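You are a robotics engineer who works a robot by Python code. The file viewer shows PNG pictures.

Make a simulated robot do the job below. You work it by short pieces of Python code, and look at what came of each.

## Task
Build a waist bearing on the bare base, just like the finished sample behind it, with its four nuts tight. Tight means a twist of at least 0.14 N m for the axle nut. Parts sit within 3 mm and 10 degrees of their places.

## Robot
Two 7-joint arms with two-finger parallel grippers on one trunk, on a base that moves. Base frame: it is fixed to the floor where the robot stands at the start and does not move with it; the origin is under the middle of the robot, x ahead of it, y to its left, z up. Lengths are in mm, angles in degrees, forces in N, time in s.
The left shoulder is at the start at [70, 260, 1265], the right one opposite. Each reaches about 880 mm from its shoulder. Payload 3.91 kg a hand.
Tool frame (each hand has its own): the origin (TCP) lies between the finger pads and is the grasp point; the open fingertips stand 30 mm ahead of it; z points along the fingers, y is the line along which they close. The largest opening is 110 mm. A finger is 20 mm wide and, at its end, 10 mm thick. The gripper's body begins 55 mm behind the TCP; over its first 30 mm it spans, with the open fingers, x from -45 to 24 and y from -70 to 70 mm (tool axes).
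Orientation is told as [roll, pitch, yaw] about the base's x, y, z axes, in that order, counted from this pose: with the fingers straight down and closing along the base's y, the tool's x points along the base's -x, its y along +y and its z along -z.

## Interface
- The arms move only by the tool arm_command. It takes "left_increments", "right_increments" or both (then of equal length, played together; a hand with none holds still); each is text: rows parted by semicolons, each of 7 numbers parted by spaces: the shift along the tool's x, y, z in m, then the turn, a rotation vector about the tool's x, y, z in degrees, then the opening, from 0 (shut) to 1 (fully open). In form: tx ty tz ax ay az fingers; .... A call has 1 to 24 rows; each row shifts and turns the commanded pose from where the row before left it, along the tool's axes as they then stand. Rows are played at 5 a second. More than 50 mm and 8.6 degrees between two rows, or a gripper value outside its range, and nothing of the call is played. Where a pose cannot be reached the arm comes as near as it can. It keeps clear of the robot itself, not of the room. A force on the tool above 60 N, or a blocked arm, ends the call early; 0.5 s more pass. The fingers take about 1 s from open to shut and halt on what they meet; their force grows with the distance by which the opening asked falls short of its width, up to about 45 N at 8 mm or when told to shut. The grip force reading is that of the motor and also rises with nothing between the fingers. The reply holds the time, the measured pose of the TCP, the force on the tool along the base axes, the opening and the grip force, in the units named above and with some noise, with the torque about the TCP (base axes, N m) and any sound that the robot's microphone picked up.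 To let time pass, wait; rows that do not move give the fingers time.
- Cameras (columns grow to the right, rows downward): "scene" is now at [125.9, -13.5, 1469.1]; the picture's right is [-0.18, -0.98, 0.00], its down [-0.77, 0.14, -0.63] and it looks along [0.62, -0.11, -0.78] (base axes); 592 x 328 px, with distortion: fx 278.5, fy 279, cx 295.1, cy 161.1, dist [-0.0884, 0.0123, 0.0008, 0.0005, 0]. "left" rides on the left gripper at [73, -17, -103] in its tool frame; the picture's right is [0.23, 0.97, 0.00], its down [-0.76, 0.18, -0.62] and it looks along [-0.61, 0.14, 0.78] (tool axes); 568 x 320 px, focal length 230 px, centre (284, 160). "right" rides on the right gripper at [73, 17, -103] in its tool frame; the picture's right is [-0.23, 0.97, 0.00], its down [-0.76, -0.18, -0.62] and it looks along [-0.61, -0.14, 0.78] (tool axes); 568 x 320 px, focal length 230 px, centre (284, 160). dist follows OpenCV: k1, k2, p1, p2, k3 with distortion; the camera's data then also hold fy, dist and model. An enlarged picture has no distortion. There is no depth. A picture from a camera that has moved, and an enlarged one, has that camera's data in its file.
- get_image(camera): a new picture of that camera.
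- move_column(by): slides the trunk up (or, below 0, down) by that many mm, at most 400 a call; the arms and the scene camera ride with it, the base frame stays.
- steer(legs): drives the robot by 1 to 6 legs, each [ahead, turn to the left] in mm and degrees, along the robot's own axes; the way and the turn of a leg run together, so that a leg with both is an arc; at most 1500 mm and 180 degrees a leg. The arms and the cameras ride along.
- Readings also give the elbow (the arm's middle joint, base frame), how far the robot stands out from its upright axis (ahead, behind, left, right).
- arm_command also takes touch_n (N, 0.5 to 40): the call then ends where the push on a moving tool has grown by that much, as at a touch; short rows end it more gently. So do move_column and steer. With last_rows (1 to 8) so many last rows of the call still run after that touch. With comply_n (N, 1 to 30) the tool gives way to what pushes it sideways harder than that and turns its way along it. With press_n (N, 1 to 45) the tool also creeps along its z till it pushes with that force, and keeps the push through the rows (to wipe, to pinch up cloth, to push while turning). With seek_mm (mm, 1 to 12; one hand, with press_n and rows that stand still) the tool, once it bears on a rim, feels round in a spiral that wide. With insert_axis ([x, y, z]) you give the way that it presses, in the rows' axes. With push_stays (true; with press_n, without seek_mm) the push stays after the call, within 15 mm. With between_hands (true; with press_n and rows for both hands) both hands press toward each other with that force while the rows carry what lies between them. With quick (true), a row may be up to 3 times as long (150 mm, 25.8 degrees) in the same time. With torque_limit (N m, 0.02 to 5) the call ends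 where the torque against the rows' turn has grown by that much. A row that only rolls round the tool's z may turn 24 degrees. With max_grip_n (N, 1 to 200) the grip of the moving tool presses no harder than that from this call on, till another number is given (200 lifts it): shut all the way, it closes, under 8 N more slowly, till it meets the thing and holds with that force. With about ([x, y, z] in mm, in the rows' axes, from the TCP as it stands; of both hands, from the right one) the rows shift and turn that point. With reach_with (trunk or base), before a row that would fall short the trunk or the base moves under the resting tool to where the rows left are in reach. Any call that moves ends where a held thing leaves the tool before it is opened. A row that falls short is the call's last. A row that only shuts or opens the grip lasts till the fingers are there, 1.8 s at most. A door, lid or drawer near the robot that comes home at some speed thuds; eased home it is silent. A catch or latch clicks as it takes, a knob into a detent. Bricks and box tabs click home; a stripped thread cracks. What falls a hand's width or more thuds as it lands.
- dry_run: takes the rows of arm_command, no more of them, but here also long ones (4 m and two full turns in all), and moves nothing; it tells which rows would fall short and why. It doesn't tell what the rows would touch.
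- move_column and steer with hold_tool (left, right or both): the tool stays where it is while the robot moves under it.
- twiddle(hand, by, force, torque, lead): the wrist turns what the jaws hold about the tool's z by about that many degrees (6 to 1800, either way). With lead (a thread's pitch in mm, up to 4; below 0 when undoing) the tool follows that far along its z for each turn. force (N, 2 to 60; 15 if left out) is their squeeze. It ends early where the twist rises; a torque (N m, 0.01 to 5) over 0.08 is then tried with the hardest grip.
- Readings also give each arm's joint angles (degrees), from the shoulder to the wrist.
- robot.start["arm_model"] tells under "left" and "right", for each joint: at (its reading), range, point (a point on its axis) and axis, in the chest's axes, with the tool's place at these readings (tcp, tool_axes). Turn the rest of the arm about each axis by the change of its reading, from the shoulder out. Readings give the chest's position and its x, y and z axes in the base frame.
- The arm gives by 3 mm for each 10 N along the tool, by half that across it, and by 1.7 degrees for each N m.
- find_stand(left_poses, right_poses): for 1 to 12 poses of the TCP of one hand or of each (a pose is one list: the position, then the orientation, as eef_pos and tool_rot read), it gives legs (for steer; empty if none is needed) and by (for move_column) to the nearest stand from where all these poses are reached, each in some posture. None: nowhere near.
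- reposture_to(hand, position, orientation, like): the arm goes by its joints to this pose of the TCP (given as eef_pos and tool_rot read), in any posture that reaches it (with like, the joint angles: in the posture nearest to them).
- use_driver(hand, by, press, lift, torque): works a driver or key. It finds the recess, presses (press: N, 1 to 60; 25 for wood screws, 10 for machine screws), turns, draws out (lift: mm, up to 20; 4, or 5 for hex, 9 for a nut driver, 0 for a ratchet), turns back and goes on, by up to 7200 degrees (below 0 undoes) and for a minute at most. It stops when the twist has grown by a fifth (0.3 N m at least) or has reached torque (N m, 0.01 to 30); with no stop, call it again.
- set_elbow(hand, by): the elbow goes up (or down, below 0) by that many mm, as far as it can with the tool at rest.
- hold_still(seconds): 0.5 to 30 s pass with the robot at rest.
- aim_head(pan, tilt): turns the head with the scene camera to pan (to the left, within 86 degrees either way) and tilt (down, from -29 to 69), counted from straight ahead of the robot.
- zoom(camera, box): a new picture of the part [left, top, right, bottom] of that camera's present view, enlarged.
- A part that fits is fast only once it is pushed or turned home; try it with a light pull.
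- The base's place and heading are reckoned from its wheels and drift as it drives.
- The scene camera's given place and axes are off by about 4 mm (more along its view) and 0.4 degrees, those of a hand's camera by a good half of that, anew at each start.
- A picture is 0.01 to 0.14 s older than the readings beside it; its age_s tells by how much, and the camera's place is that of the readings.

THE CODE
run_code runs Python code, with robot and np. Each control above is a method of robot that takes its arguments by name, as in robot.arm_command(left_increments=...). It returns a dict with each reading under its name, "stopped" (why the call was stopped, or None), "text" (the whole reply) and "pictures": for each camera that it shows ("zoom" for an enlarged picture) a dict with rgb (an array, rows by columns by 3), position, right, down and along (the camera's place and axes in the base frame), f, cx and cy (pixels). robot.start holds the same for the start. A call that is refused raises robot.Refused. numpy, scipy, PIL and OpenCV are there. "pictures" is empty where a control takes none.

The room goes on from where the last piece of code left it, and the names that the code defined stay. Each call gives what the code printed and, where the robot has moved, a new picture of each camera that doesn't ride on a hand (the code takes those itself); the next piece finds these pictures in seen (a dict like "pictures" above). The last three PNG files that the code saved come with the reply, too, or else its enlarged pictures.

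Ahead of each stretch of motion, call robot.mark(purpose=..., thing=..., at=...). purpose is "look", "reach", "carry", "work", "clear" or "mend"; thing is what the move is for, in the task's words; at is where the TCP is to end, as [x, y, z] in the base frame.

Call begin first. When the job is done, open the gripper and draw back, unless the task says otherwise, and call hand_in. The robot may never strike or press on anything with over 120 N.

Request:
begin()

```text
The code runs in /workdir/runs/start0.
time_s: 0.0
left_eef_pos: [570.4, 274.1, 1140.2]
left_tool_rot: [0.1, 0.0, -0.1]
left_force: [-0.4, -0.1, 0.1]
left_ft_torque: [0.02, 0.0, -0.01]
left_finger_gap: 110.0
left_gripper_force: 0.0
left_joint angles: [117.3, 29.6, -111.7, 87.6, -83.6, 23.8, 144.8]
left_elbow: [381.5, 421.9, 1414.4]
right_eef_pos: [361.8, -135.4, 1167.1]
right_tool_rot: [0.0, 0.0, -0.1]
right_force: [0.0, 0.0, -0.1]
right_ft_torque: [0.03, -0.02, -0.02]
right_finger_gap: 109.8
right_gripper_force: 0.1
right_joint angles: [116.9, 22.6, -83.1, 134.7, -83.6, 29.6, -154.7]
right_elbow: [389.8, -376.4, 1433.9]
trunk travel left (down, up): [-775.0, 165.0]
robot x, y, heading: [-2.9, -4.1, 0.1]
stands out: [624.0, 284.0, 502.0, 446.0]
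chest position: [0.1, 0.0, 1264.1]
chest axes: [[1.0, 0.0, -0.0002], [0.0, 1.0, 0.0], [0.0002, 0.0, 1.0]]
head pan, tilt: [-10.2, 51.0]
at 0 s; pictures: scene
```

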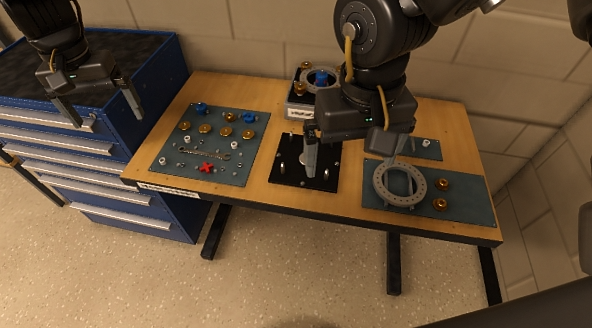

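```python
import numpy as np, cv2
from PIL import Image
print(robot.start.keys())
print(robot.start['arm_model'])
def save(p,name):
    Image.fromarray(p['rgb']).save(name)
r=robot.zoom(camera='scene',box=[140,90,280,200]); print(r['text']); z1=r['pictures']['zoom']; save(z1,'z1.png'); print(z1['rgb'].shape,{k:v for k,v in z1.items() if k!='rgb'})
r=robot.zoom(camera='scene',box=[255,50,375,210]); z2=r['pictures']['zoom']; save(z2,'z2.png')
r=robot.zoom(camera='scene',box=[355,120,505,240]); z3=r['pictures']['zoom']; save(z3,'z3.png')
```

```text
dict_keys(['stopped', 'text', 'time_s', 'left_eef_pos', 'left_tool_rot', 'left_force', 'left_ft_torque', 'left_finger_gap', 'left_gripper_force', 'left_joint angles', 'left_elbow', 'right_eef_pos', 'right_tool_rot', 'right_force', 'right_ft_torque', 'right_finger_gap', 'right_gripper_force', 'right_joint angles', 'right_elbow', 'trunk travel left (down, up)', 'robot x, y, heading', 'stands out', 'chest position', 'chest axes', 'head pan, tilt', 'pictures', 'arm_model'])
{'left': {'at': [117.3, 29.63, -111.71, 87.6, -83.65, 23.79, 144.77], 'range': [[-66.0, 170.0], [-23.0, 147.0], [-147.0, 147.0], [2.0, 144.0], [-84.0, 84.0], [-115.0, 115.0], [-172.0, 172.0]], 'point': [[69.8, 187.7, 0.1], [69.8, 260.1, 0.1], [157.4, 316.2, 45.4], [379.9, 422.1, 147.4], [544.6, 256.0, 136.4], [570.2, 274.1, 65.5], [570.2, 274.1, 10.5]], 'axis': [[0.0, -1.0, 0.0], [-0.4589, 0.0, 0.8885], [-0.7723, -0.4944, -0.3989], [0.2639, 0.3216, -0.9094], [-0.7474, -0.5278, -0.4035], [-0.5768, 0.8169, -0.0001], [-0.0002, 0.0, 1.0]], 'slides': [False, False, False, False, False, False, False], 'tcp': [570.2, 274.1, -124.5], 'tool_axes': [[-1.0, 0.0001, -0.0002], [0.0001, 1.0, 0.0], [0.0002, 0.0, -1.0]]}, 'right': {'at': [116.94, 22.6, -83.12, 134.72, -83.65, 29.6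, -154.68], 'range': [[-66.0, 170.0], [-23.0, 147.0], [-147.0, 147.0], [2.0, 144.0], [-84.0, 84.0], [-115.0, 115.0], [-172.0, 172.0]], 'point': [[69.8, -187.8, 0.1], [69.8, -260.2, 0.1], [163.2, -303.8, 47.6], [390.0, -377.2, 167.1], [327.2, -151.8, 160.2], [361.8, -135.4, 92.8], [361.8, -135.3, 37.8]], 'axis': [[0.0, -1.0, 0.0], [0.4532, 0.0, -0.8914], [0.8229, -0.3844, 0.4184], [-0.491, -0.1107, 0.8641], [0.7859, 0.3718, 0.4941], [-0.4279, 0.9038, 0.0006], [0.0, 0.0007, -1.0]], 'slides': [False, False, False, False, False, False, False], 'tcp': [361.8, -135.3, -97.2], 'tool_axes': [[-1.0, -0.0003, 0.0], [-0.0003, 1.0, 0.0007], [0.0, 0.0007, -1.0]]}}
2.89 times; it has an f, cx and cy of its own
(328, 592, 3) {'position': array([ 125.9,  -13.5, 1469.1]), 'right': array([-1.771e-01, -9.842e-01,  1.000e-04]), 'down': array([-0.7652,  0.1376, -0.629 ]), 'along': array([ 0.619 , -0.1114, -0.7774]), 'f': 805.1, 'cx': 550.2, 'cy': 212.7, 'age_s': 0.102}
at 0 s; pictures: z1.png, z2.png, z3.png
```

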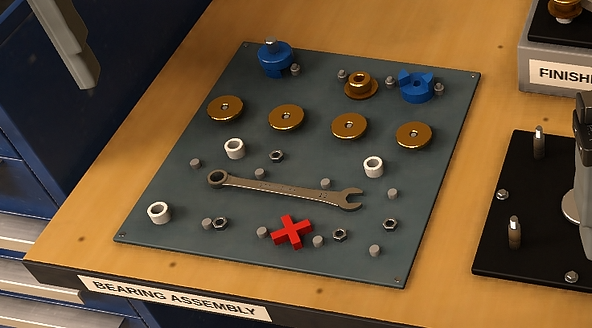

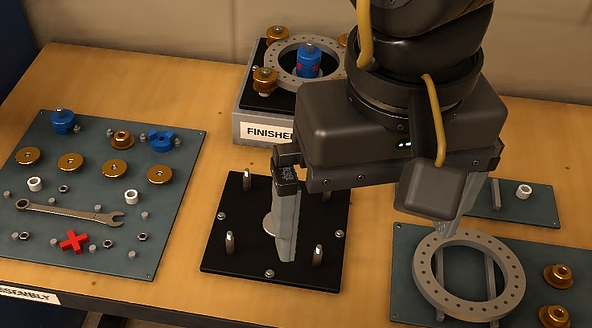

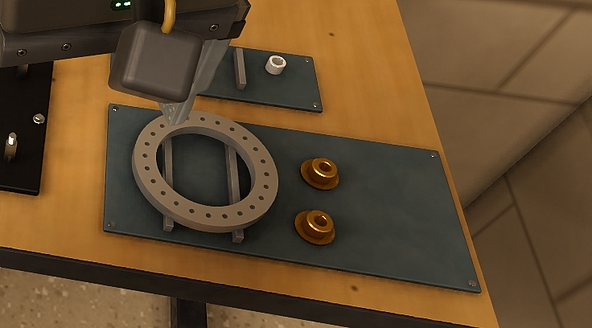

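```python
r=robot.get_image(camera='right'); R0=r['pictures']['right']; print({k:v for k,v in R0.items() if k!='rgb'})
Image.fromarray(R0['rgb']).resize((1136,640),Image.LANCZOS).save('r0.png')
r=robot.get_image(camera='left'); L0=r['pictures']['left']; save(L0,'l0.png')
r=robot.zoom(camera='scene',box=[280,55,360,110]); z4=r['pictures']['zoom']; Image.fromarray(z4['rgb']).resize((1184,656),Image.LANCZOS).save('z4.png')
print(r['text'])
```

```text
{'position': array([ 290.3, -118. , 1270.4]), 'right': array([2.269e-01, 9.739e-01, 3.000e-04]), 'down': array([ 0.7623, -0.1777,  0.6224]), 'along': array([ 0.6061, -0.141 , -0.7828]), 'f': 229.6, 'cx': 284.0, 'cy': 160.0, 'age_s': 0.108}
5.78 times; it has an f, cx and cy of its own
at 0 s; pictures: r0.png, l0.png, z4.png
```

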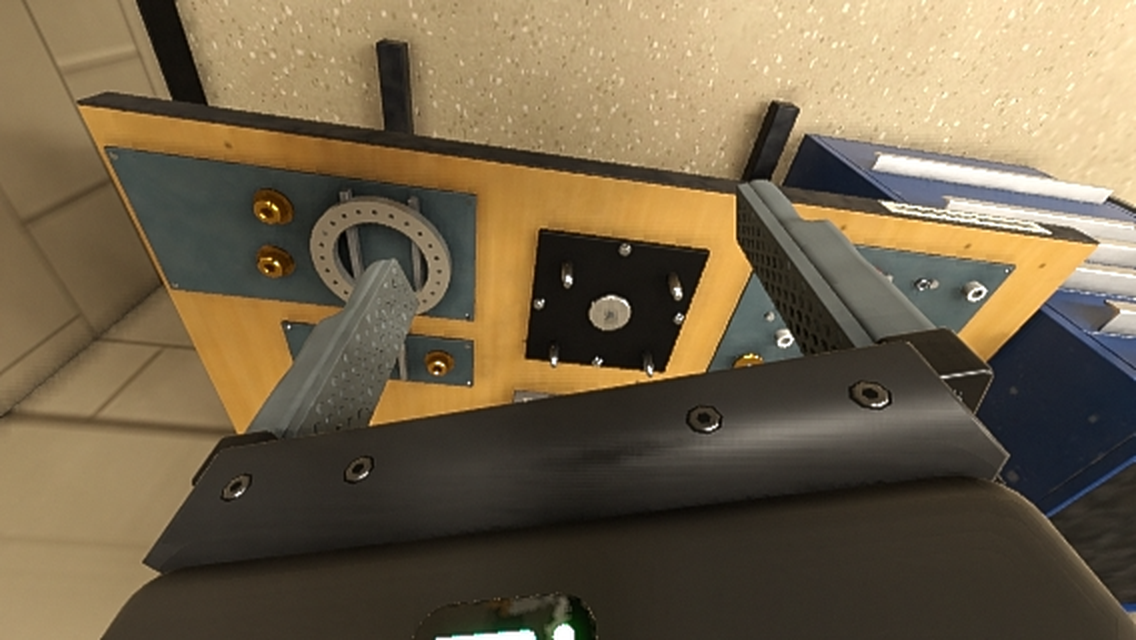

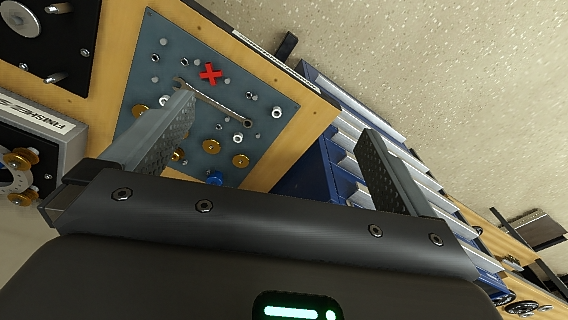

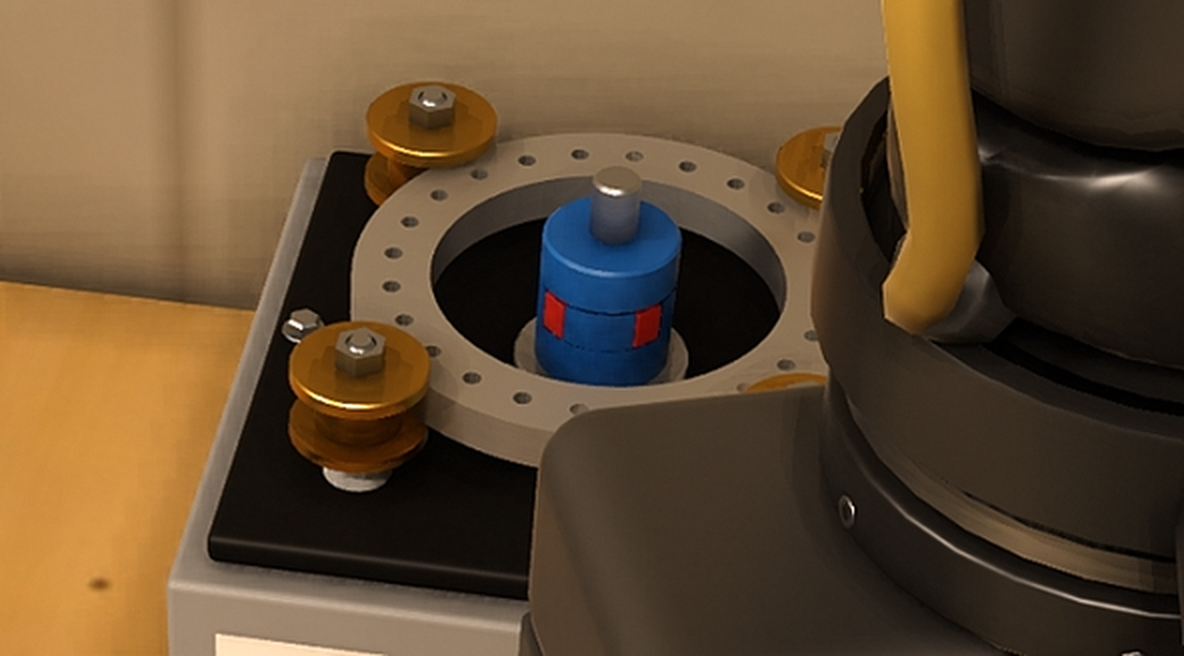

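```python
def Z(cam,box,name,scale=2):
    r=robot.zoom(camera=cam,box=box); p=r['pictures']['zoom']
    im=Image.fromarray(p['rgb']); 
    if scale!=1: im=im.resize((im.width*scale,im.height*scale),Image.LANCZOS)
    im.save(name); print(name,r['text'].split('\n')[0],{k:(np.round(v,4).tolist() if isinstance(v,np.ndarray) else v) for k,v in p.items() if k!='rgb'})
    return p
za=Z('scene',[175,95,275,150],'a.png')
zb=Z('scene',[150,135,250,190],'b.png')
zc=Z('left',[0,90,100,210],'c.png')
```

```text
a.png 5.76 times; it has an f, cx and cy of its own {'position': [125.9, -13.5, 1469.1], 'right': [-0.1771, -0.9842, 0.0001], 'down': [-0.7652, 0.1376, -0.629], 'along': [0.619, -0.1114, -0.7774], 'f': 1604.3, 'cx': 707.7, 'cy': 390.5, 'age_s': 0.102}
b.png 5.70 times; it has an f, cx and cy of its own {'position': [125.9, -13.5, 1469.1], 'right': [-0.1771, -0.9842, 0.0001], 'down': [-0.7652, 0.1376, -0.629], 'along': [0.619, -0.1114, -0.7774], 'f': 1588.4, 'cx': 849.5, 'cy': 156.3, 'age_s': 0.102}
c.png 2.67 times; it has an f, cx and cy of its own {'position': [497.3, 258.2, 1242.1], 'right': [-0.2263, 0.9741, 0.0002], 'down': [0.7607, 0.1766, 0.6246], 'along': [0.6083, 0.1415, -0.781], 'f': 612.4, 'cx': 757.3, 'cy': 186.7, 'age_s': 0.122}
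at 0 s; pictures: a.png, b.png, c.png
```

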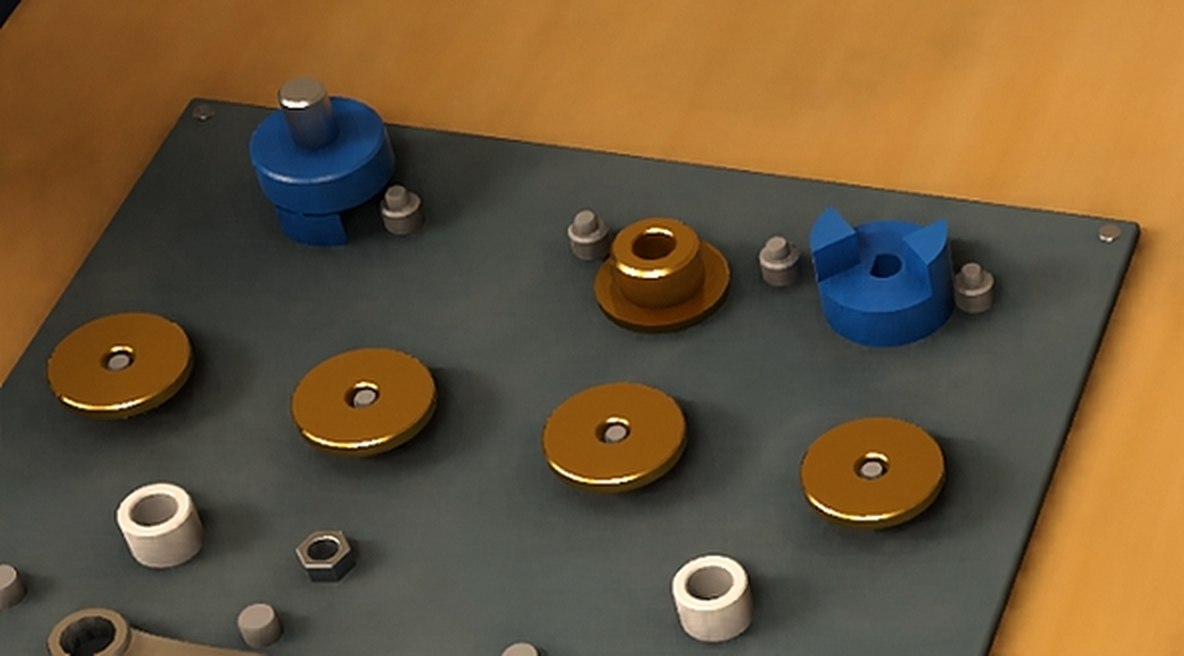

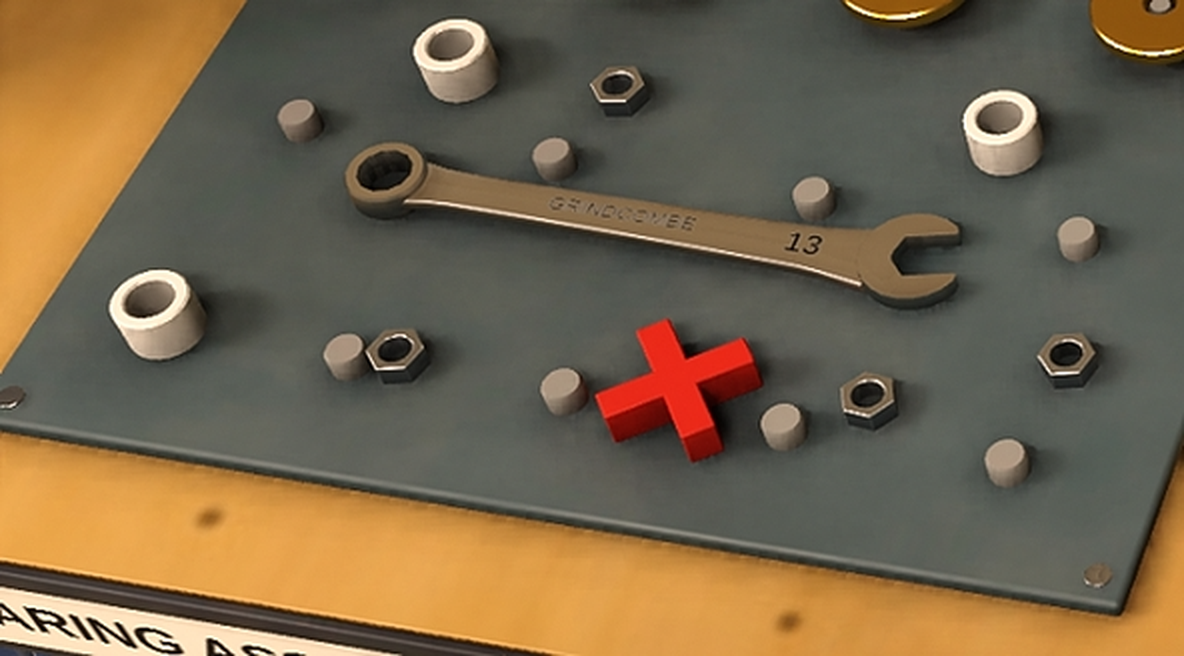

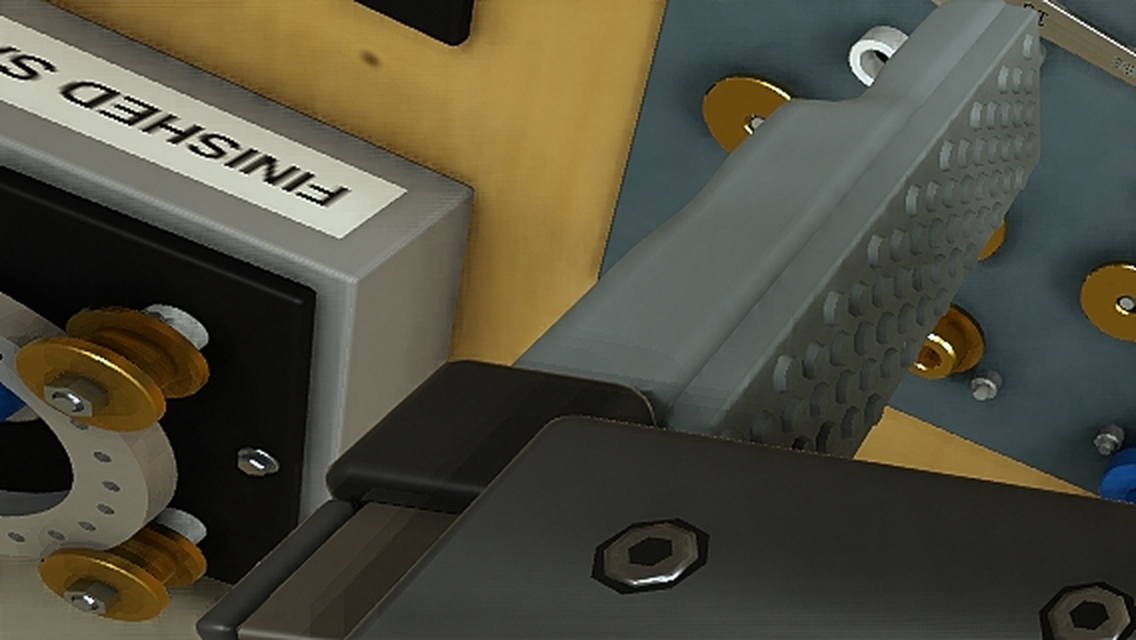

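```python
zd=Z('right',[255,105,365,200],'a.png')
ze=Z('scene',[262,125,352,200],'b.png')
zf=Z('left',[0,0,110,100],'c.png')
```

```text
a.png 3.37 times; it has an f, cx and cy of its own {'position': [290.3, -118.0, 1270.4], 'right': [0.2269, 0.9739, 0.0003], 'down': [0.7623, -0.1777, 0.6224], 'along': [0.6061, -0.141, -0.7828], 'f': 773.5, 'cx': 196.4, 'cy': 185.3, 'age_s': 0.108}
b.png 4.37 times; it has an f, cx and cy of its own {'position': [125.9, -13.5, 1469.1], 'right': [-0.1771, -0.9842, 0.0001], 'down': [-0.7652, 0.1376, -0.629], 'along': [0.619, -0.1114, -0.7774], 'f': 1215.7, 'cx': 243.5, 'cy': 157.9, 'age_s': 0.102}
c.png 3.20 times; it has an f, cx and cy of its own {'position': [497.3, 258.2, 1242.1], 'right': [-0.2263, 0.9741, 0.0002], 'down': [0.7607, 0.1766, 0.6246], 'along': [0.6083, 0.1415, -0.781], 'f': 734.9, 'cx': 908.8, 'cy': 512.0, 'age_s': 0.122}
at 0 s; pictures: a.png, b.png, c.png
```

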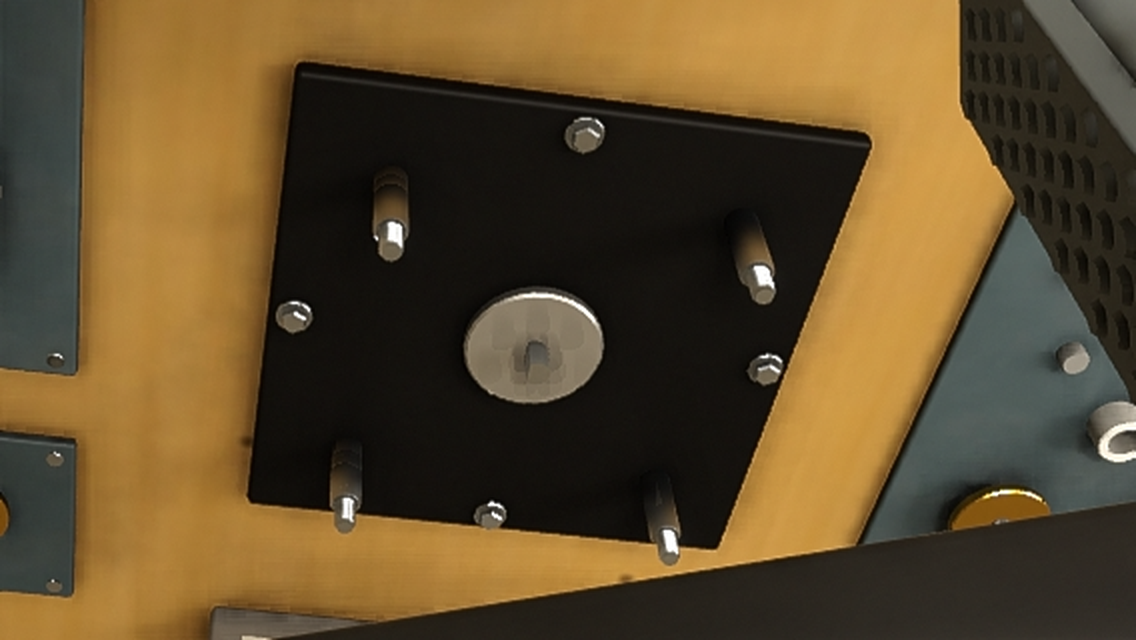

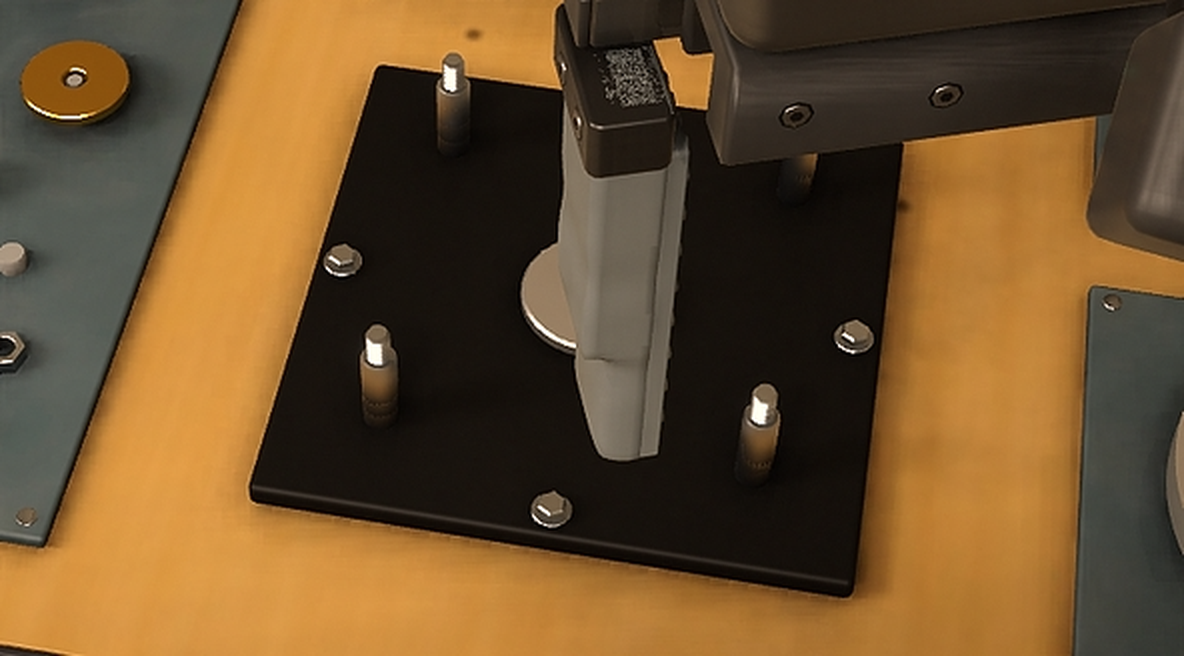

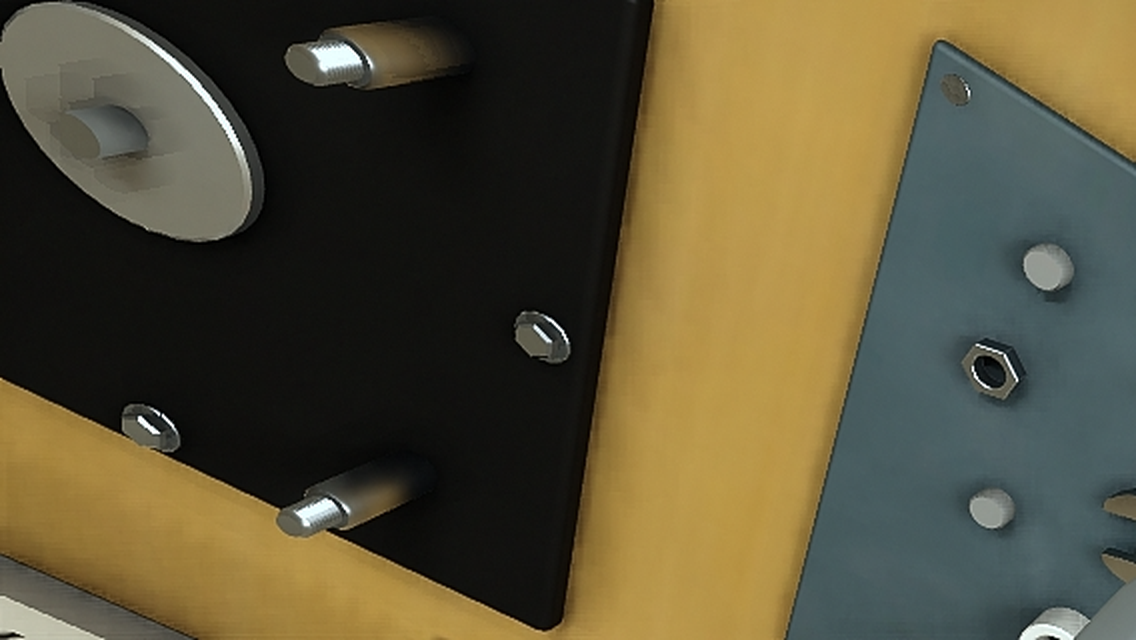

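```python
def ray(p,U,V,s=2):
    u=U/s; v=V/s
    if 'dist' in p and p.get('dist') is not None:
        K=np.array([[p['f'],0,p['cx']],[0,p.get('fy',p['f']),p['cy']],[0,0,1]])
        x,y=cv2.undistortPoints(np.array([[[u,v]]],float),K,np.array(p['dist'],float))[0,0]
    else:
        x=(u-p['cx'])/p['f']; y=(v-p['cy'])/p['f']
    d=np.array(p['along'])+x*np.array(p['right'])+y*np.array(p['down'])
    return np.array(p['position'],float),d/np.linalg.norm(d)
def tri(obs,s=2):
    A=np.zeros((3,3));b=np.zeros(3);rs=[]
    for p,U,V in obs:
        o,d=ray(p,U,V,s);M=np.eye(3)-np.outer(d,d);A+=M;b+=M@o;rs.append((o,M))
    X=np.linalg.solve(A,b)
    return np.round(X,1),[round(float(np.linalg.norm(M@(X-o))),1) for o,M in rs]
def onz(p,U,V,z,s=2):
    o,d=ray(p,U,V,s); return np.round(o+d*(z-o[2])/d[2],1)
def proj(p,X,s=2):
    d=np.array(X,float)-np.array(p['position']); w=d@np.array(p['along'])
    return np.array([(d@np.array(p['right']))/w*p['f']+p['cx'],(d@np.array(p['down']))/w*p['f']+p['cy']]).T*s
print('FL',tri([(zd,765,292),(ze,377,333),(zf,303,64)]))
print('BL',tri([(zd,670,553),(ze,453,61),(zf,293,522)]))
print('FR',tri([(zd,391,250),(ze,765,392)]))
print('boltL',tri([(zd,766,372),(ze,342,256),(zf,536,338)]))
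print('boltF',tri([(zd,586,137),(ze,551,505)]))
print('boltR',tri([(zd,294,319),(ze,854,333)]))
print('boltB',tri([(zd,490,517),(zf,146,428)]))
print('shaft',tri([(zd,537,368),(zf,76,135)]))
print('mat screw',tri([(ze,26,516),(zb,1097,575),(zf,955,89)]))
print('nut',tri([(zb,1067,353),(zf,991,371)]))
print('FL',tri([(zd,765,292),(zf,303,64)]))
print('BL',tri([(zd,670,553),(zf,293,522)]))
print('boltL',tri([(zd,766,372),(zf,536,338)]))
```

```text
FL (array([612.3, -64.8, 851.5]), [1.7, 3.6, 2.1])
BL (array([ 729.8, -110.1,  850.3]), [2.2, 4.6, 2.5])
FR (array([ 555.4, -179. ,  870.4]), [2.0, 2.0])
boltL (array([681.1, -61.8, 810.6]), [1.8, 3.9, 2.6])
boltF (array([ 558.4, -113.4,  821.4]), [2.1, 2.1])
boltR (array([ 600.1, -224.4,  834.1]), [2.2, 2.2])
boltB (array([ 732.7, -179.5,  806.7]), [0.9, 0.9])
shaft (array([ 647.8, -146.5,  823. ]), [0.1, 0.1])
mat screw (array([594.2,  56.2, 808.3]), [1.5, 1.4, 2.9])
nut (array([660.7,  59.8, 813.5]), [2.8, 2.8])
FL (array([611.5, -65. , 849.4]), [0.4, 0.4])
BL (array([ 728.8, -110.4,  847.8]), [0.3, 0.3])
boltL (array([680.5, -62.3, 807.9]), [0.8, 0.8])
at 0 s; pictures: none, as the robot has not moved
```

```python
S0=robot.start['pictures']['scene']; print({k:v for k,v in S0.items() if k!='rgb'})
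zt=800
for n,(u,v),z in [('bench FL',(121,177),zt),('bench FR',(502,241),zt),('bench BL',(193,71),zt),('bench BR',(462,102),zt),('footL',(207,258),30),('footR',(394,294),30),('cab corner floor',(195,244),0),('cab top',(128,106),950),
  ('hubU',(201,108),830),('hubL',(249,117),820),('spacer1',(162,160),815),('nut',(235,170),810),('ring',(400,183),825),('rol1',(443,183),815),('rol2',(441,203),815),('sp4',(426,142),815),('sample',(322,77),920)]:
    print(n,onz(S0,u,v,z,1))
print(tri([(za,303,93),(L0,214*2,177*2)]))
print(tri([(S0,207*2,258*2),(R0,783,105)]),tri([(S0,394*2,294*2),(R0,392,42)]))
print(tri([(S0,502*2,241*2),(R0,79,105)]),tri([(S0,121*2,177*2),(R0,1097,243),(L0,341*2,113*2)]))
```

```text
{'position': array([ 125.9,  -13.5, 1469.1]), 'right': array([-1.771e-01, -9.842e-01,  1.000e-04]), 'down': array([-0.7652,  0.1376, -0.629 ]), 'along': array([ 0.619 , -0.1114, -0.7774]), 'f': 278.5, 'cx': 295.1, 'cy': 161.1, 'fy': 279.0, 'dist': array([-0.0884,  0.0123,  0.0008,  0.0005,  0.    ]), 'model': 'radial', 'age_s': 0.102}
bench FL [691.9 426.1 800. ]
bench FR [ 297.6 -596.7  800. ]
bench BL [1228.2  235.9  800. ]
bench BR [ 835.2 -802.3  800. ]
footL [709.1 353.3  30. ]
footR [ 362.5 -548.9   30. ]
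cab corner floor [812.3 428.3   0. ]
cab top [835.8 365.7 950. ]
hubU [932.2 180.8 830. ]
hubL [863.7  15.7 820. ]
spacer1 [724.2 297.6 815. ]
nut [648.9  74.4 810. ]
ring [ 508. -384.  825.]
rol1 [ 490.3 -516.2  815. ]
rol2 [ 429.7 -476.9  815. ]
sp4 [ 650.1 -542.3  815. ]
sample [ 908. -247.  920.]
(array([893.2, 177.1, 866.6]), [16.1, 16.1])
(array([717.8, 358.7,  -5.1]), [6.0, 6.0]) (array([ 348.2, -520.3,  114.8]), [2.8, 2.8])
(array([ 293.7, -583.8,  814. ]), [0.5, 0.5]) (array([693.8, 429.9, 792.1]), [3.7, 3.5, 0.3])
at 0 s; pictures: none, as the robot has not moved
```

```python
from scipy.spatial.transform import Rotation as Rot
from scipy.optimize import least_squares
AM=robot.start['arm_model']
RD=np.diag([-1.,1,-1])
def Rrpy(rpy): return Rot.from_euler('xyz',rpy,degrees=True).as_matrix()@RD
def rpyR(R): return Rot.from_matrix(R@RD).as_euler('xyz',degrees=True)
def fk(h,q):
    m=AM[h]; R=np.eye(3); t=np.zeros(3); pts=[]
    for i in range(7):
        a=np.array(m['axis'][i]);a/=np.linalg.norm(a);p=np.array(m['point'][i])
        pts.append(R@p+t)
        Ri=Rot.from_rotvec(a*np.radians(q[i]-m['at'][i])).as_matrix()
        t=R@(p-Ri@p)+t; R=R@Ri
    return R@np.array(m['tcp'])+t, R@np.array(m['tool_axes']).T, pts
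def ik(h,P,R,q0,w=0.02):
    rg=np.array(AM[h]['range']); q0=np.clip(q0,rg[:,0]+.01,rg[:,1]-.01)
    def f(q):
        p,Rr,_=fk(h,q); return np.r_[p-P,Rot.from_matrix(Rr@R.T).as_rotvec()*300,w*(q-q0)]
    s=least_squares(f,q0,bounds=(rg[:,0],rg[:,1])); e=f(s.x)
    return s.x,np.linalg.norm(e[:6])
th=np.radians(-21.1);e1=np.array([np.cos(th),np.sin(th),0]);e2=np.array([-np.sin(th),np.cos(th),0])
def B(d,l,z): return e1*d+e2*l+np.array([0,0,z])
LP=dict(hubU=(804,504,850),hubL=(800,326,840),sp1=(568,539,835),nut=(579,303,835),BR=(720,34,835),FR=(594,34,835),BRhi=(720,34,930),FL=(594,160,835))
RP=dict(ring=(612,-175,845),rol1=(643,-305,835),rol2=(573,-290,835),sp4=(802,-272,835),BL=(720,160,835),FR=(594,34,835),FL=(594,160,930))
r=robot.find_stand(left_poses=[list(B(*v))+[0,0,-21] for v in LP.values()],right_poses=[list(B(*v))+[0,0,-21] for v in RP.values()]);print(r['text'])
for dc,lc,zc_ in [(150,110,1165),(180,110,1165),(180,110,1265),(200,110,1215)]:
    print('stand',dc,lc,zc_)
    for h,PP in (('left',LP),('right',RP)):
        for n,v in PP.items():
            P=np.array([v[0]-dc,v[1]-lc,v[2]-zc_])
            q,e=ik(h,P,Rrpy([0,0,0]),np.array(AM[h]['at']))
            print('  ',h,n,np.round(q),round(e,1),np.round(fk(h,q)[2][3]+[0,0,zc_]))
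```

```text
legs: [[0.0, 18.4], [237.2, 0.0], [0.0, -48.4]]
by: -300.0
stand 150 110 1165
   left hubU [  97.   26. -130.   53.  -63.   27.  121.] 0.0 [ 420.  405. 1189.]
   left hubL [  95.   13. -121.   58.  -66.   19.  138.] 0.0 [ 445.  318. 1181.]
   left sp1 [ 102.   63. -122.  116.  -68.   -4.  141.] 0.0 [ 267.  584. 1190.]
   left nut [ 83.  32. -94. 116. -84.  -8. 172.] 19.1 [ 404.  434. 1120.]
   left BR [  92.  -21. -120.   46.  -69.   22.  161.] 0.0 [ 413.   98. 1163.]
   left FR [ 83. -13. -96.  72. -84.  -2. 172.] 30.0 [ 430.  147. 1120.]
   left BRhi [ 103.  -20. -115.   50.  -75.   28.  161.] 0.0 [ 411.  106. 1229.]
   left FL [ 82.   9. -94.  95. -84.  -5. 172.] 38.1 [ 445.  290. 1114.]
   right ring [ 116.   20. -147.  124.  -43.   -5. -172.] 63.5 [ 407. -371. 1301.]
   right rol1 [ 114.   30. -147.  125.  -55.  -14. -172.] 140.8 [ 389. -433. 1277.]
   right rol2 [  96.   48. -114.  138.  -84.  -18. -172.] 104.1 [ 345. -521. 1180.]
   right sp4 [ 111.   18. -147.   98.  -46.    1. -172.] 187.3 [ 419. -364. 1272.]
   right BL [ 105.  -22. -146.   65.  -34.   35. -172.] 0.0 [ 411. -105. 1228.]
   right FR [  96.    9. -112.  109.  -68.   -1. -172.] 0.0 [ 447. -293. 1190.]
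   right FL [ 104.   -7. -102.   95.  -75.   13. -168.] 0.0 [ 432. -182. 1247.]
stand 180 110 1165
   left hubU [  98.   32. -125.   65.  -65.   19.  124.] 0.0 [ 402.  442. 1196.]
   left hubL [  95.   18. -117.   70.  -67.   13.  144.] 0.0 [ 438.  349. 1185.]
   left sp1 [ 102.   66. -123.  122.  -69.   -7.  143.] 0.0 [ 247.  595. 1187.]
   left nut [ 81.  34. -93. 120. -84.  -8. 172.] 35.6 [ 395.  448. 1110.]
   left BR [  92.  -17. -113.   58.  -71.   14.  167.] 0.0 [ 423.  122. 1166.]
   left FR [ 82. -13. -95.  74. -84.  -2. 172.] 50.1 [ 428.  146. 1114.]
   left BRhi [ 103.  -16. -108.   62.  -76.   21.  168.] 0.0 [ 420.  129. 1233.]
   left FL [ 81.  11. -93.  99. -84.  -5. 172.] 57.4 [ 442.  299. 1103.]
   right ring [ 116.   21. -147.  129.  -44.   -8. -172.] 51.9 [ 403. -382. 1299.]
   right rol1 [  97.   46. -116.  133.  -84.  -19. -172.] 130.0 [ 354. -511. 1187.]
   right rol2 [  95.   50. -114.  141.  -84.  -19. -172.] 90.8 [ 335. -532. 1177.]
   right sp4 [ 112.   20. -147.  103.  -47.   -1. -172.] 175.1 [ 415. -372. 1276.]
   right BL [ 105.  -19. -139.   73.  -40.   28. -172.] 0.0 [ 415. -119. 1235.]
   right FR [  90.   10. -105.  114.  -76.   -6. -167.] 0.0 [ 447. -300. 1160.]
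   right FL [ 103.   -7. -100.  101.  -76.   11. -162.] 0.0 [ 432. -181. 1245.]
stand 180 110 1265
   left hubU [  87.   29. -127.   56.  -56.   18.  123.] 0.0 [ 412.  420. 1229.]
   left hubL [  85.   14. -121.   60.  -59.   11.  140.] 0.0 [ 440.  326. 1216.]
   left sp1 [  88.   61. -126.  112.  -54.  -14.  136.] 0.0 [ 273.  580. 1239.]
   left nut [ 67.  31. -93. 114. -84. -24. 172.] 2.7 [ 383.  426. 1129.]
   left BR [  81.  -21. -121.   44.  -64.   13.  161.] 0.0 [ 406.   98. 1194.]
   left FR [ 67. -12. -93.  72. -84. -21. 172.] 13.1 [ 406.  154. 1123.]
   left BRhi [  92.  -17. -113.   57.  -71.   14.  166.] 0.0 [ 423.  121. 1263.]
   left FL [ 67.   9. -92.  94. -84. -22. 172.] 21.5 [ 417.  290. 1116.]
   right ring [ 101.   18. -147.  120.  -44.  -18. -172.] 65.6 [ 433. -362. 1306.]
   right rol1 [  99.   28. -147.  120.  -54.  -25. -172.] 140.8 [ 412. -423. 1293.]
   right rol2 [  97.   31. -147.  129.  -56.  -31. -172.] 109.3 [ 402. -443. 1278.]
   right sp4 [ 100.   17. -147.   95.  -46.   -7. -172.] 184.1 [ 435. -358. 1302.]
   right BL [  93.  -22. -147.   64.  -35.   24. -172.] 5.5 [ 415. -102. 1256.]
   right FR [  88.    5. -125.  105.  -56.  -11. -172.] 0.0 [ 448. -265. 1235.]
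   right FL [  92.   -9. -108.   96.  -72.    0. -165.] 0.0 [ 439. -171. 1271.]
stand 200 110 1215
   left hubU [  93.   35. -124.   68.  -61.   14.  126.] 0.0 [ 396.  454. 1217.]
   left hubL [  90.   19. -117.   73.  -64.    8.  146.] 0.0 [ 437.  357. 1203.]
   left sp1 [  95.   66. -125.  121.  -62.  -13.  141.] 0.0 [ 248.  596. 1213.]
   left nut [ 71.  34. -92. 120. -84. -18. 172.] 30.8 [ 382.  448. 1109.]
   left BR [  87.  -17. -114.   59.  -68.    9.  168.] 0.0 [ 423.  124. 1181.]
   left FR [ 73. -12. -94.  75. -84. -12. 172.] 46.6 [ 418.  152. 1108.]
   left BRhi [  97.  -14. -107.   67.  -75.   13.  172.] 0.0 [ 428.  137. 1247.]
   left FL [ 72.  11. -92.  99. -84. -15. 172.] 53.3 [ 428.  303. 1097.]
   right ring [ 108.   21. -147.  128.  -44.  -16. -172.] 50.3 [ 420. -381. 1299.]
   right rol1 [ 106.   32. -147.  128.  -56.  -23. -172.] 126.8 [ 396. -444. 1280.]
   right rol2 [  86.   49. -115.  140.  -84.  -27. -172.] 90.8 [ 337. -528. 1185.]
   right sp4 [ 106.   19. -147.  103.  -48.   -6. -172.] 170.8 [ 425. -371. 1291.]
   right BL [  99.  -19. -139.   73.  -41.   22. -172.] 0.0 [ 420. -118. 1248.]
   right FR [  84.    9. -108.  113.  -74.  -13. -167.] 0.0 [ 445. -293. 1169.]
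   right FL [  97.   -9. -103.  103.  -75.    4. -159.] 0.0 [ 437. -174. 1255.]
at 0 s; pictures: scene
```

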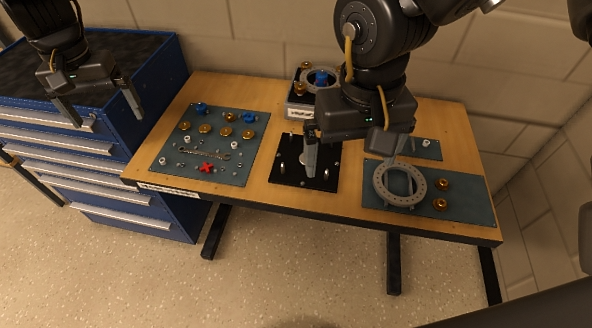

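```python
def ikbest(h,P,R,q0):
    rg=np.array(AM[h]['range']); mid=rg.mean(1); half=(rg[:,1]-rg[:,0])/2
    def f(q):
        p,Rr,_=fk(h,q); return np.r_[p-P,Rot.from_matrix(Rr@R.T).as_rotvec()*300,2*((q-mid)/half)**4]
    s=least_squares(f,np.clip(q0,rg[:,0]+.1,rg[:,1]-.1),bounds=(rg[:,0],rg[:,1])); return s.x,np.linalg.norm(f(s.x)[:6])
for dc,lc,zc_ in [(170,120,1165),(170,120,1265)]:
    print('stand',dc,lc,zc_)
    for h,PP in (('left',LP),('right',RP)):
        for n,v in PP.items():
            P=np.array([v[0]-dc,v[1]-lc,v[2]-zc_])
            q0=np.array(AM[h]['at']); q0[6]+= -90 if h=='left' else 90
            q,e=ikbest(h,P,Rrpy([0,0,-90]),q0)
            print('  ',h,n,np.round(q),round(e,1),np.round(fk(h,q)[2][3]+[0,0,zc_]))
```

```text
stand 170 120 1165
   left hubU [  97.   30. -122.   61.  -67.   19.   32.] 0.0 [ 409.  429. 1188.]
   left hubL [  96.   15. -120.   67.  -65.   16.   54.] 0.0 [ 442.  330. 1188.]
   left sp1 [ 101.   64. -120.  121.  -70.   -6.   54.] 0.0 [ 260.  588. 1185.]
   left nut [  99.   24. -120.  125.  -64.   -7.   96.] 0.0 [ 424.  391. 1208.]
   left BR [  93.  -21. -119.   52.  -67.   20.   76.] 0.1 [ 415.  102. 1171.]
   left FR [  96.  -15. -112.   88.  -66.    7.  104.] 0.0 [ 426.  132. 1192.]
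   left BRhi [ 107.  -20. -120.   60.  -66.   31.   82.] 0.1 [ 407.  108. 1252.]
   left FL [  99.    2. -117.  109.  -62.    0.  105.] 0.0 [ 447.  247. 1210.]
   right ring [ 101.   42. -120.  120.  -66.   -4. -106.] 0.0 [ 366. -494. 1208.]
   right rol1 [ 100.   56. -120.  104.  -68.    0. -133.] 0.0 [ 303. -559. 1191.]
   right rol2 [ 101.   62. -120.  120.  -69.   -6. -124.] 0.0 [ 270. -582. 1187.]
   right sp4 [  96.   30. -126.   61.  -63.   20. -147.] 0.0 [ 409. -430. 1185.]
   right BL [  95.  -12. -118.   65.  -66.   16. -101.] 0.0 [ 434. -153. 1182.]
   right FR [  99.    9. -118.  114.  -62.   -2.  -77.] 0.0 [ 445. -292. 1212.]
   right FL [ 112.   -8. -112.  102.  -62.   16.  -70.] 0.0 [ 418. -180. 1292.]
stand 170 120 1265
   left hubU [  82.   27. -114.   47.  -65.   13.   24.] 0.0 [ 414.  408. 1205.]
   left hubL [  82.   12. -114.   53.  -64.    9.   45.] 0.0 [ 440.  312. 1201.]
   left sp1 [  76.   62. -108.  110.  -64.  -16.   45.] 0.0 [ 266.  580. 1208.]
   left nut [  83.   25. -118.  113.  -64.  -18.   86.] 0.0 [ 421.  392. 1207.]
   left BR [  77.  -23. -114.   35.  -69.    8.   62.] 5.5 [ 396.   86. 1179.]
   left FR [  80.  -16. -113.   76.  -68.   -5.   93.] 0.0 [ 419.  130. 1191.]
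   left BRhi [  93.  -21. -119.   52.  -67.   20.   76.] 0.1 [ 414.  101. 1266.]
   left FL [  83.    2. -117.   98.  -64.  -10.   95.] 0.0 [ 445.  247. 1208.]
   right ring [  84.   41. -115.  109.  -64.  -14. -114.] 0.0 [ 369. -490. 1218.]
   right rol1 [  81.   54. -112.   94.  -61.   -7. -140.] 0.0 [ 312. -549. 1216.]
   right rol2 [  78.   60. -110.  110.  -63.  -16. -133.] 0.0 [ 276. -574. 1210.]
   right sp4 [  84.   26. -124.   49.  -57.   19. -150.] 0.0 [ 416. -405. 1208.]
   right BL [  80.  -15. -115.   49.  -67.    7. -113.] 0.0 [ 421. -137. 1190.]
   right FR [  84.    9. -118.  103.  -63.  -12.  -87.] 0.0 [ 444. -292. 1210.]
   right FL [  97.   -9. -114.   97.  -64.    4.  -75.] 0.0 [ 438. -173. 1297.]
at 0 s; pictures: none, as the robot has not moved
```

```python
def dl(X): return np.round([X@e1,X@e2,X[2]],1)
for n,(u,v),z in [('base1',(488,303),0),('base2',(478,247),0),('bump',(300,317),0),('bump',(300,317),300)]:
    X=onz(S0,u,v,z,1);print(n,X,dl(X))
_=Z('scene',[200,200,592,328],'a.png',1)
```

```text
base1 [  221.4 -1017.7     0. ] [ 572.9 -869.8    0. ]
base2 [  501.7 -1129.     -0. ] [ 874.5 -872.7   -0. ]
bump [353.9 -78.1   0. ] [358.3  54.5   0. ]
bump [307.3 -64.9 300. ] [310.1  50.1 300. ]
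a.png 1.35 times; it has an f, cx and cy of its own {'position': [125.9, -13.5, 1469.1], 'right': [-0.1771, -0.9842, 0.0001], 'down': [-0.7652, 0.1376, -0.629], 'along': [0.619, -0.1114, -0.7774], 'f': 376.9, 'cx': 134.3, 'cy': 69.9, 'age_s': 0.102}
at 0 s; pictures: a.png
```

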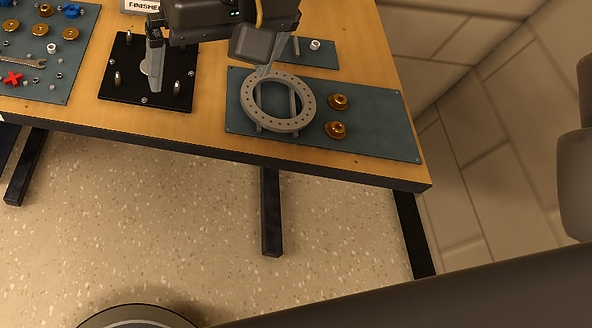

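```python
robot.mark(purpose='reach',thing='the bare base and its parts on the bench',at=[497,-264,1067])
r=robot.steer(legs=[[168,0],[35,-21]]);print(r['text'])
if r['stopped'] is None:
    r=robot.move_column(by=-100);print(r['text'])
```

```text
time_s: 3.0
left_eef_pos: [833.8, 43.3, 1139.2]
left_tool_rot: [0.0, 0.0, -20.8]
left_force: [0.0, 0.2, 0.6]
left_ft_torque: [0.03, -0.04, 0.0]
left_finger_gap: 110.0
left_gripper_force: 0.2
left_joint angles: [117.3, 29.6, -111.7, 87.5, -83.7, 23.8, 144.7]
left_elbow: [708.7, 253.1, 1414.8]
right_eef_pos: [492.8, -264.3, 1167.0]
right_tool_rot: [0.2, 0.1, -20.8]
right_force: [0.1, -0.2, 0.4]
right_ft_torque: [0.02, -0.01, -0.02]
right_finger_gap: 109.8
right_gripper_force: 0.1
right_joint angles: [116.9, 22.6, -83.1, 134.7, -83.7, 29.6, -154.7]
right_elbow: [432.7, -500.6, 1431.0]
trunk travel left (down, up): [-775.0, 165.0]
robot x, y, heading: [202.3, -10.5, -20.9]
stands out: [625.0, 284.0, 501.0, 448.0]
chest position: [202.8, -7.9, 1264.7]
chest axes: [[0.9347, -0.3554, -0.0006], [0.3554, 0.9347, 0.0007], [0.0003, -0.0009, 1.0]]
head pan, tilt: [-10.2, 51.0]
time_s: 4.8
left_eef_pos: [832.9, 43.9, 1041.7]
left_tool_rot: [0.0, 0.0, -20.8]
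left_force: [-1.2, 0.1, -0.5]
left_ft_torque: [0.02, -0.01, 0.02]
left_finger_gap: 110.0
left_gripper_force: 0.0
left_joint angles: [117.2, 29.6, -111.6, 87.5, -83.7, 23.7, 144.8]
left_elbow: [706.5, 250.7, 1311.4]
right_eef_pos: [492.1, -263.1, 1068.0]
right_tool_rot: [0.1, 0.0, -20.8]
right_force: [-0.4, 0.0, 0.2]
right_ft_torque: [0.05, 0.0, -0.04]
right_finger_gap: 109.8
right_gripper_force: 0.1
right_joint angles: [116.9, 22.7, -83.1, 134.8, -83.6, 29.6, -154.6]
right_elbow: [429.8, -497.6, 1332.4]
trunk travel left (down, up): [-675.0, 265.0]
robot x, y, heading: [202.3, -10.5, -20.9]
stands out: [624.0, 284.0, 502.0, 447.0]
chest position: [203.2, -7.3, 1166.5]
chest axes: [[0.9348, -0.3552, 0.0002], [0.3552, 0.9348, 0.0], [-0.0002, 0.0001, 1.0]]
head pan, tilt: [-10.2, 51.0]
at 5 s; pictures: scene
```

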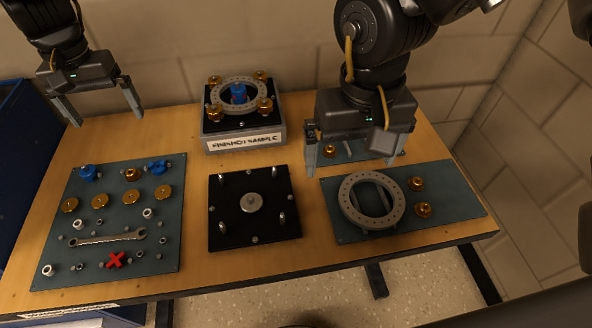

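```python
S1=seen['scene']
s_samp=Z('scene',[195,65,285,135],'a.png')
s_base=Z('scene',[200,160,310,255],'b.png')
s_ring=Z('scene',[315,135,445,245],'c.png')
```

```text
a.png 4.55 times; it has an f, cx and cy of its own {'position': [314.6, -64.8, 1370.0], 'right': [-0.5151, -0.8571, -0.0001], 'down': [-0.6661, 0.4004, -0.6293], 'along': [0.5394, -0.3241, -0.7772], 'f': 1266.0, 'cx': 551.8, 'cy': 446.7, 'age_s': 0.107}
b.png 3.39 times; it has an f, cx and cy of its own {'position': [314.6, -64.8, 1370.0], 'right': [-0.5151, -0.8571, -0.0001], 'down': [-0.6661, 0.4004, -0.6293], 'along': [0.5394, -0.3241, -0.7772], 'f': 945.3, 'cx': 435.1, 'cy': 3.7, 'age_s': 0.107}
c.png 2.90 times; it has an f, cx and cy of its own {'position': [314.6, -64.8, 1370.0], 'right': [-0.5151, -0.8571, -0.0001], 'down': [-0.6661, 0.4004, -0.6293], 'along': [0.5394, -0.3241, -0.7772], 'f': 806.4, 'cx': 42.7, 'cy': 77.6, 'age_s': 0.107}
at 5 s; pictures: a.png, b.png, c.png
```

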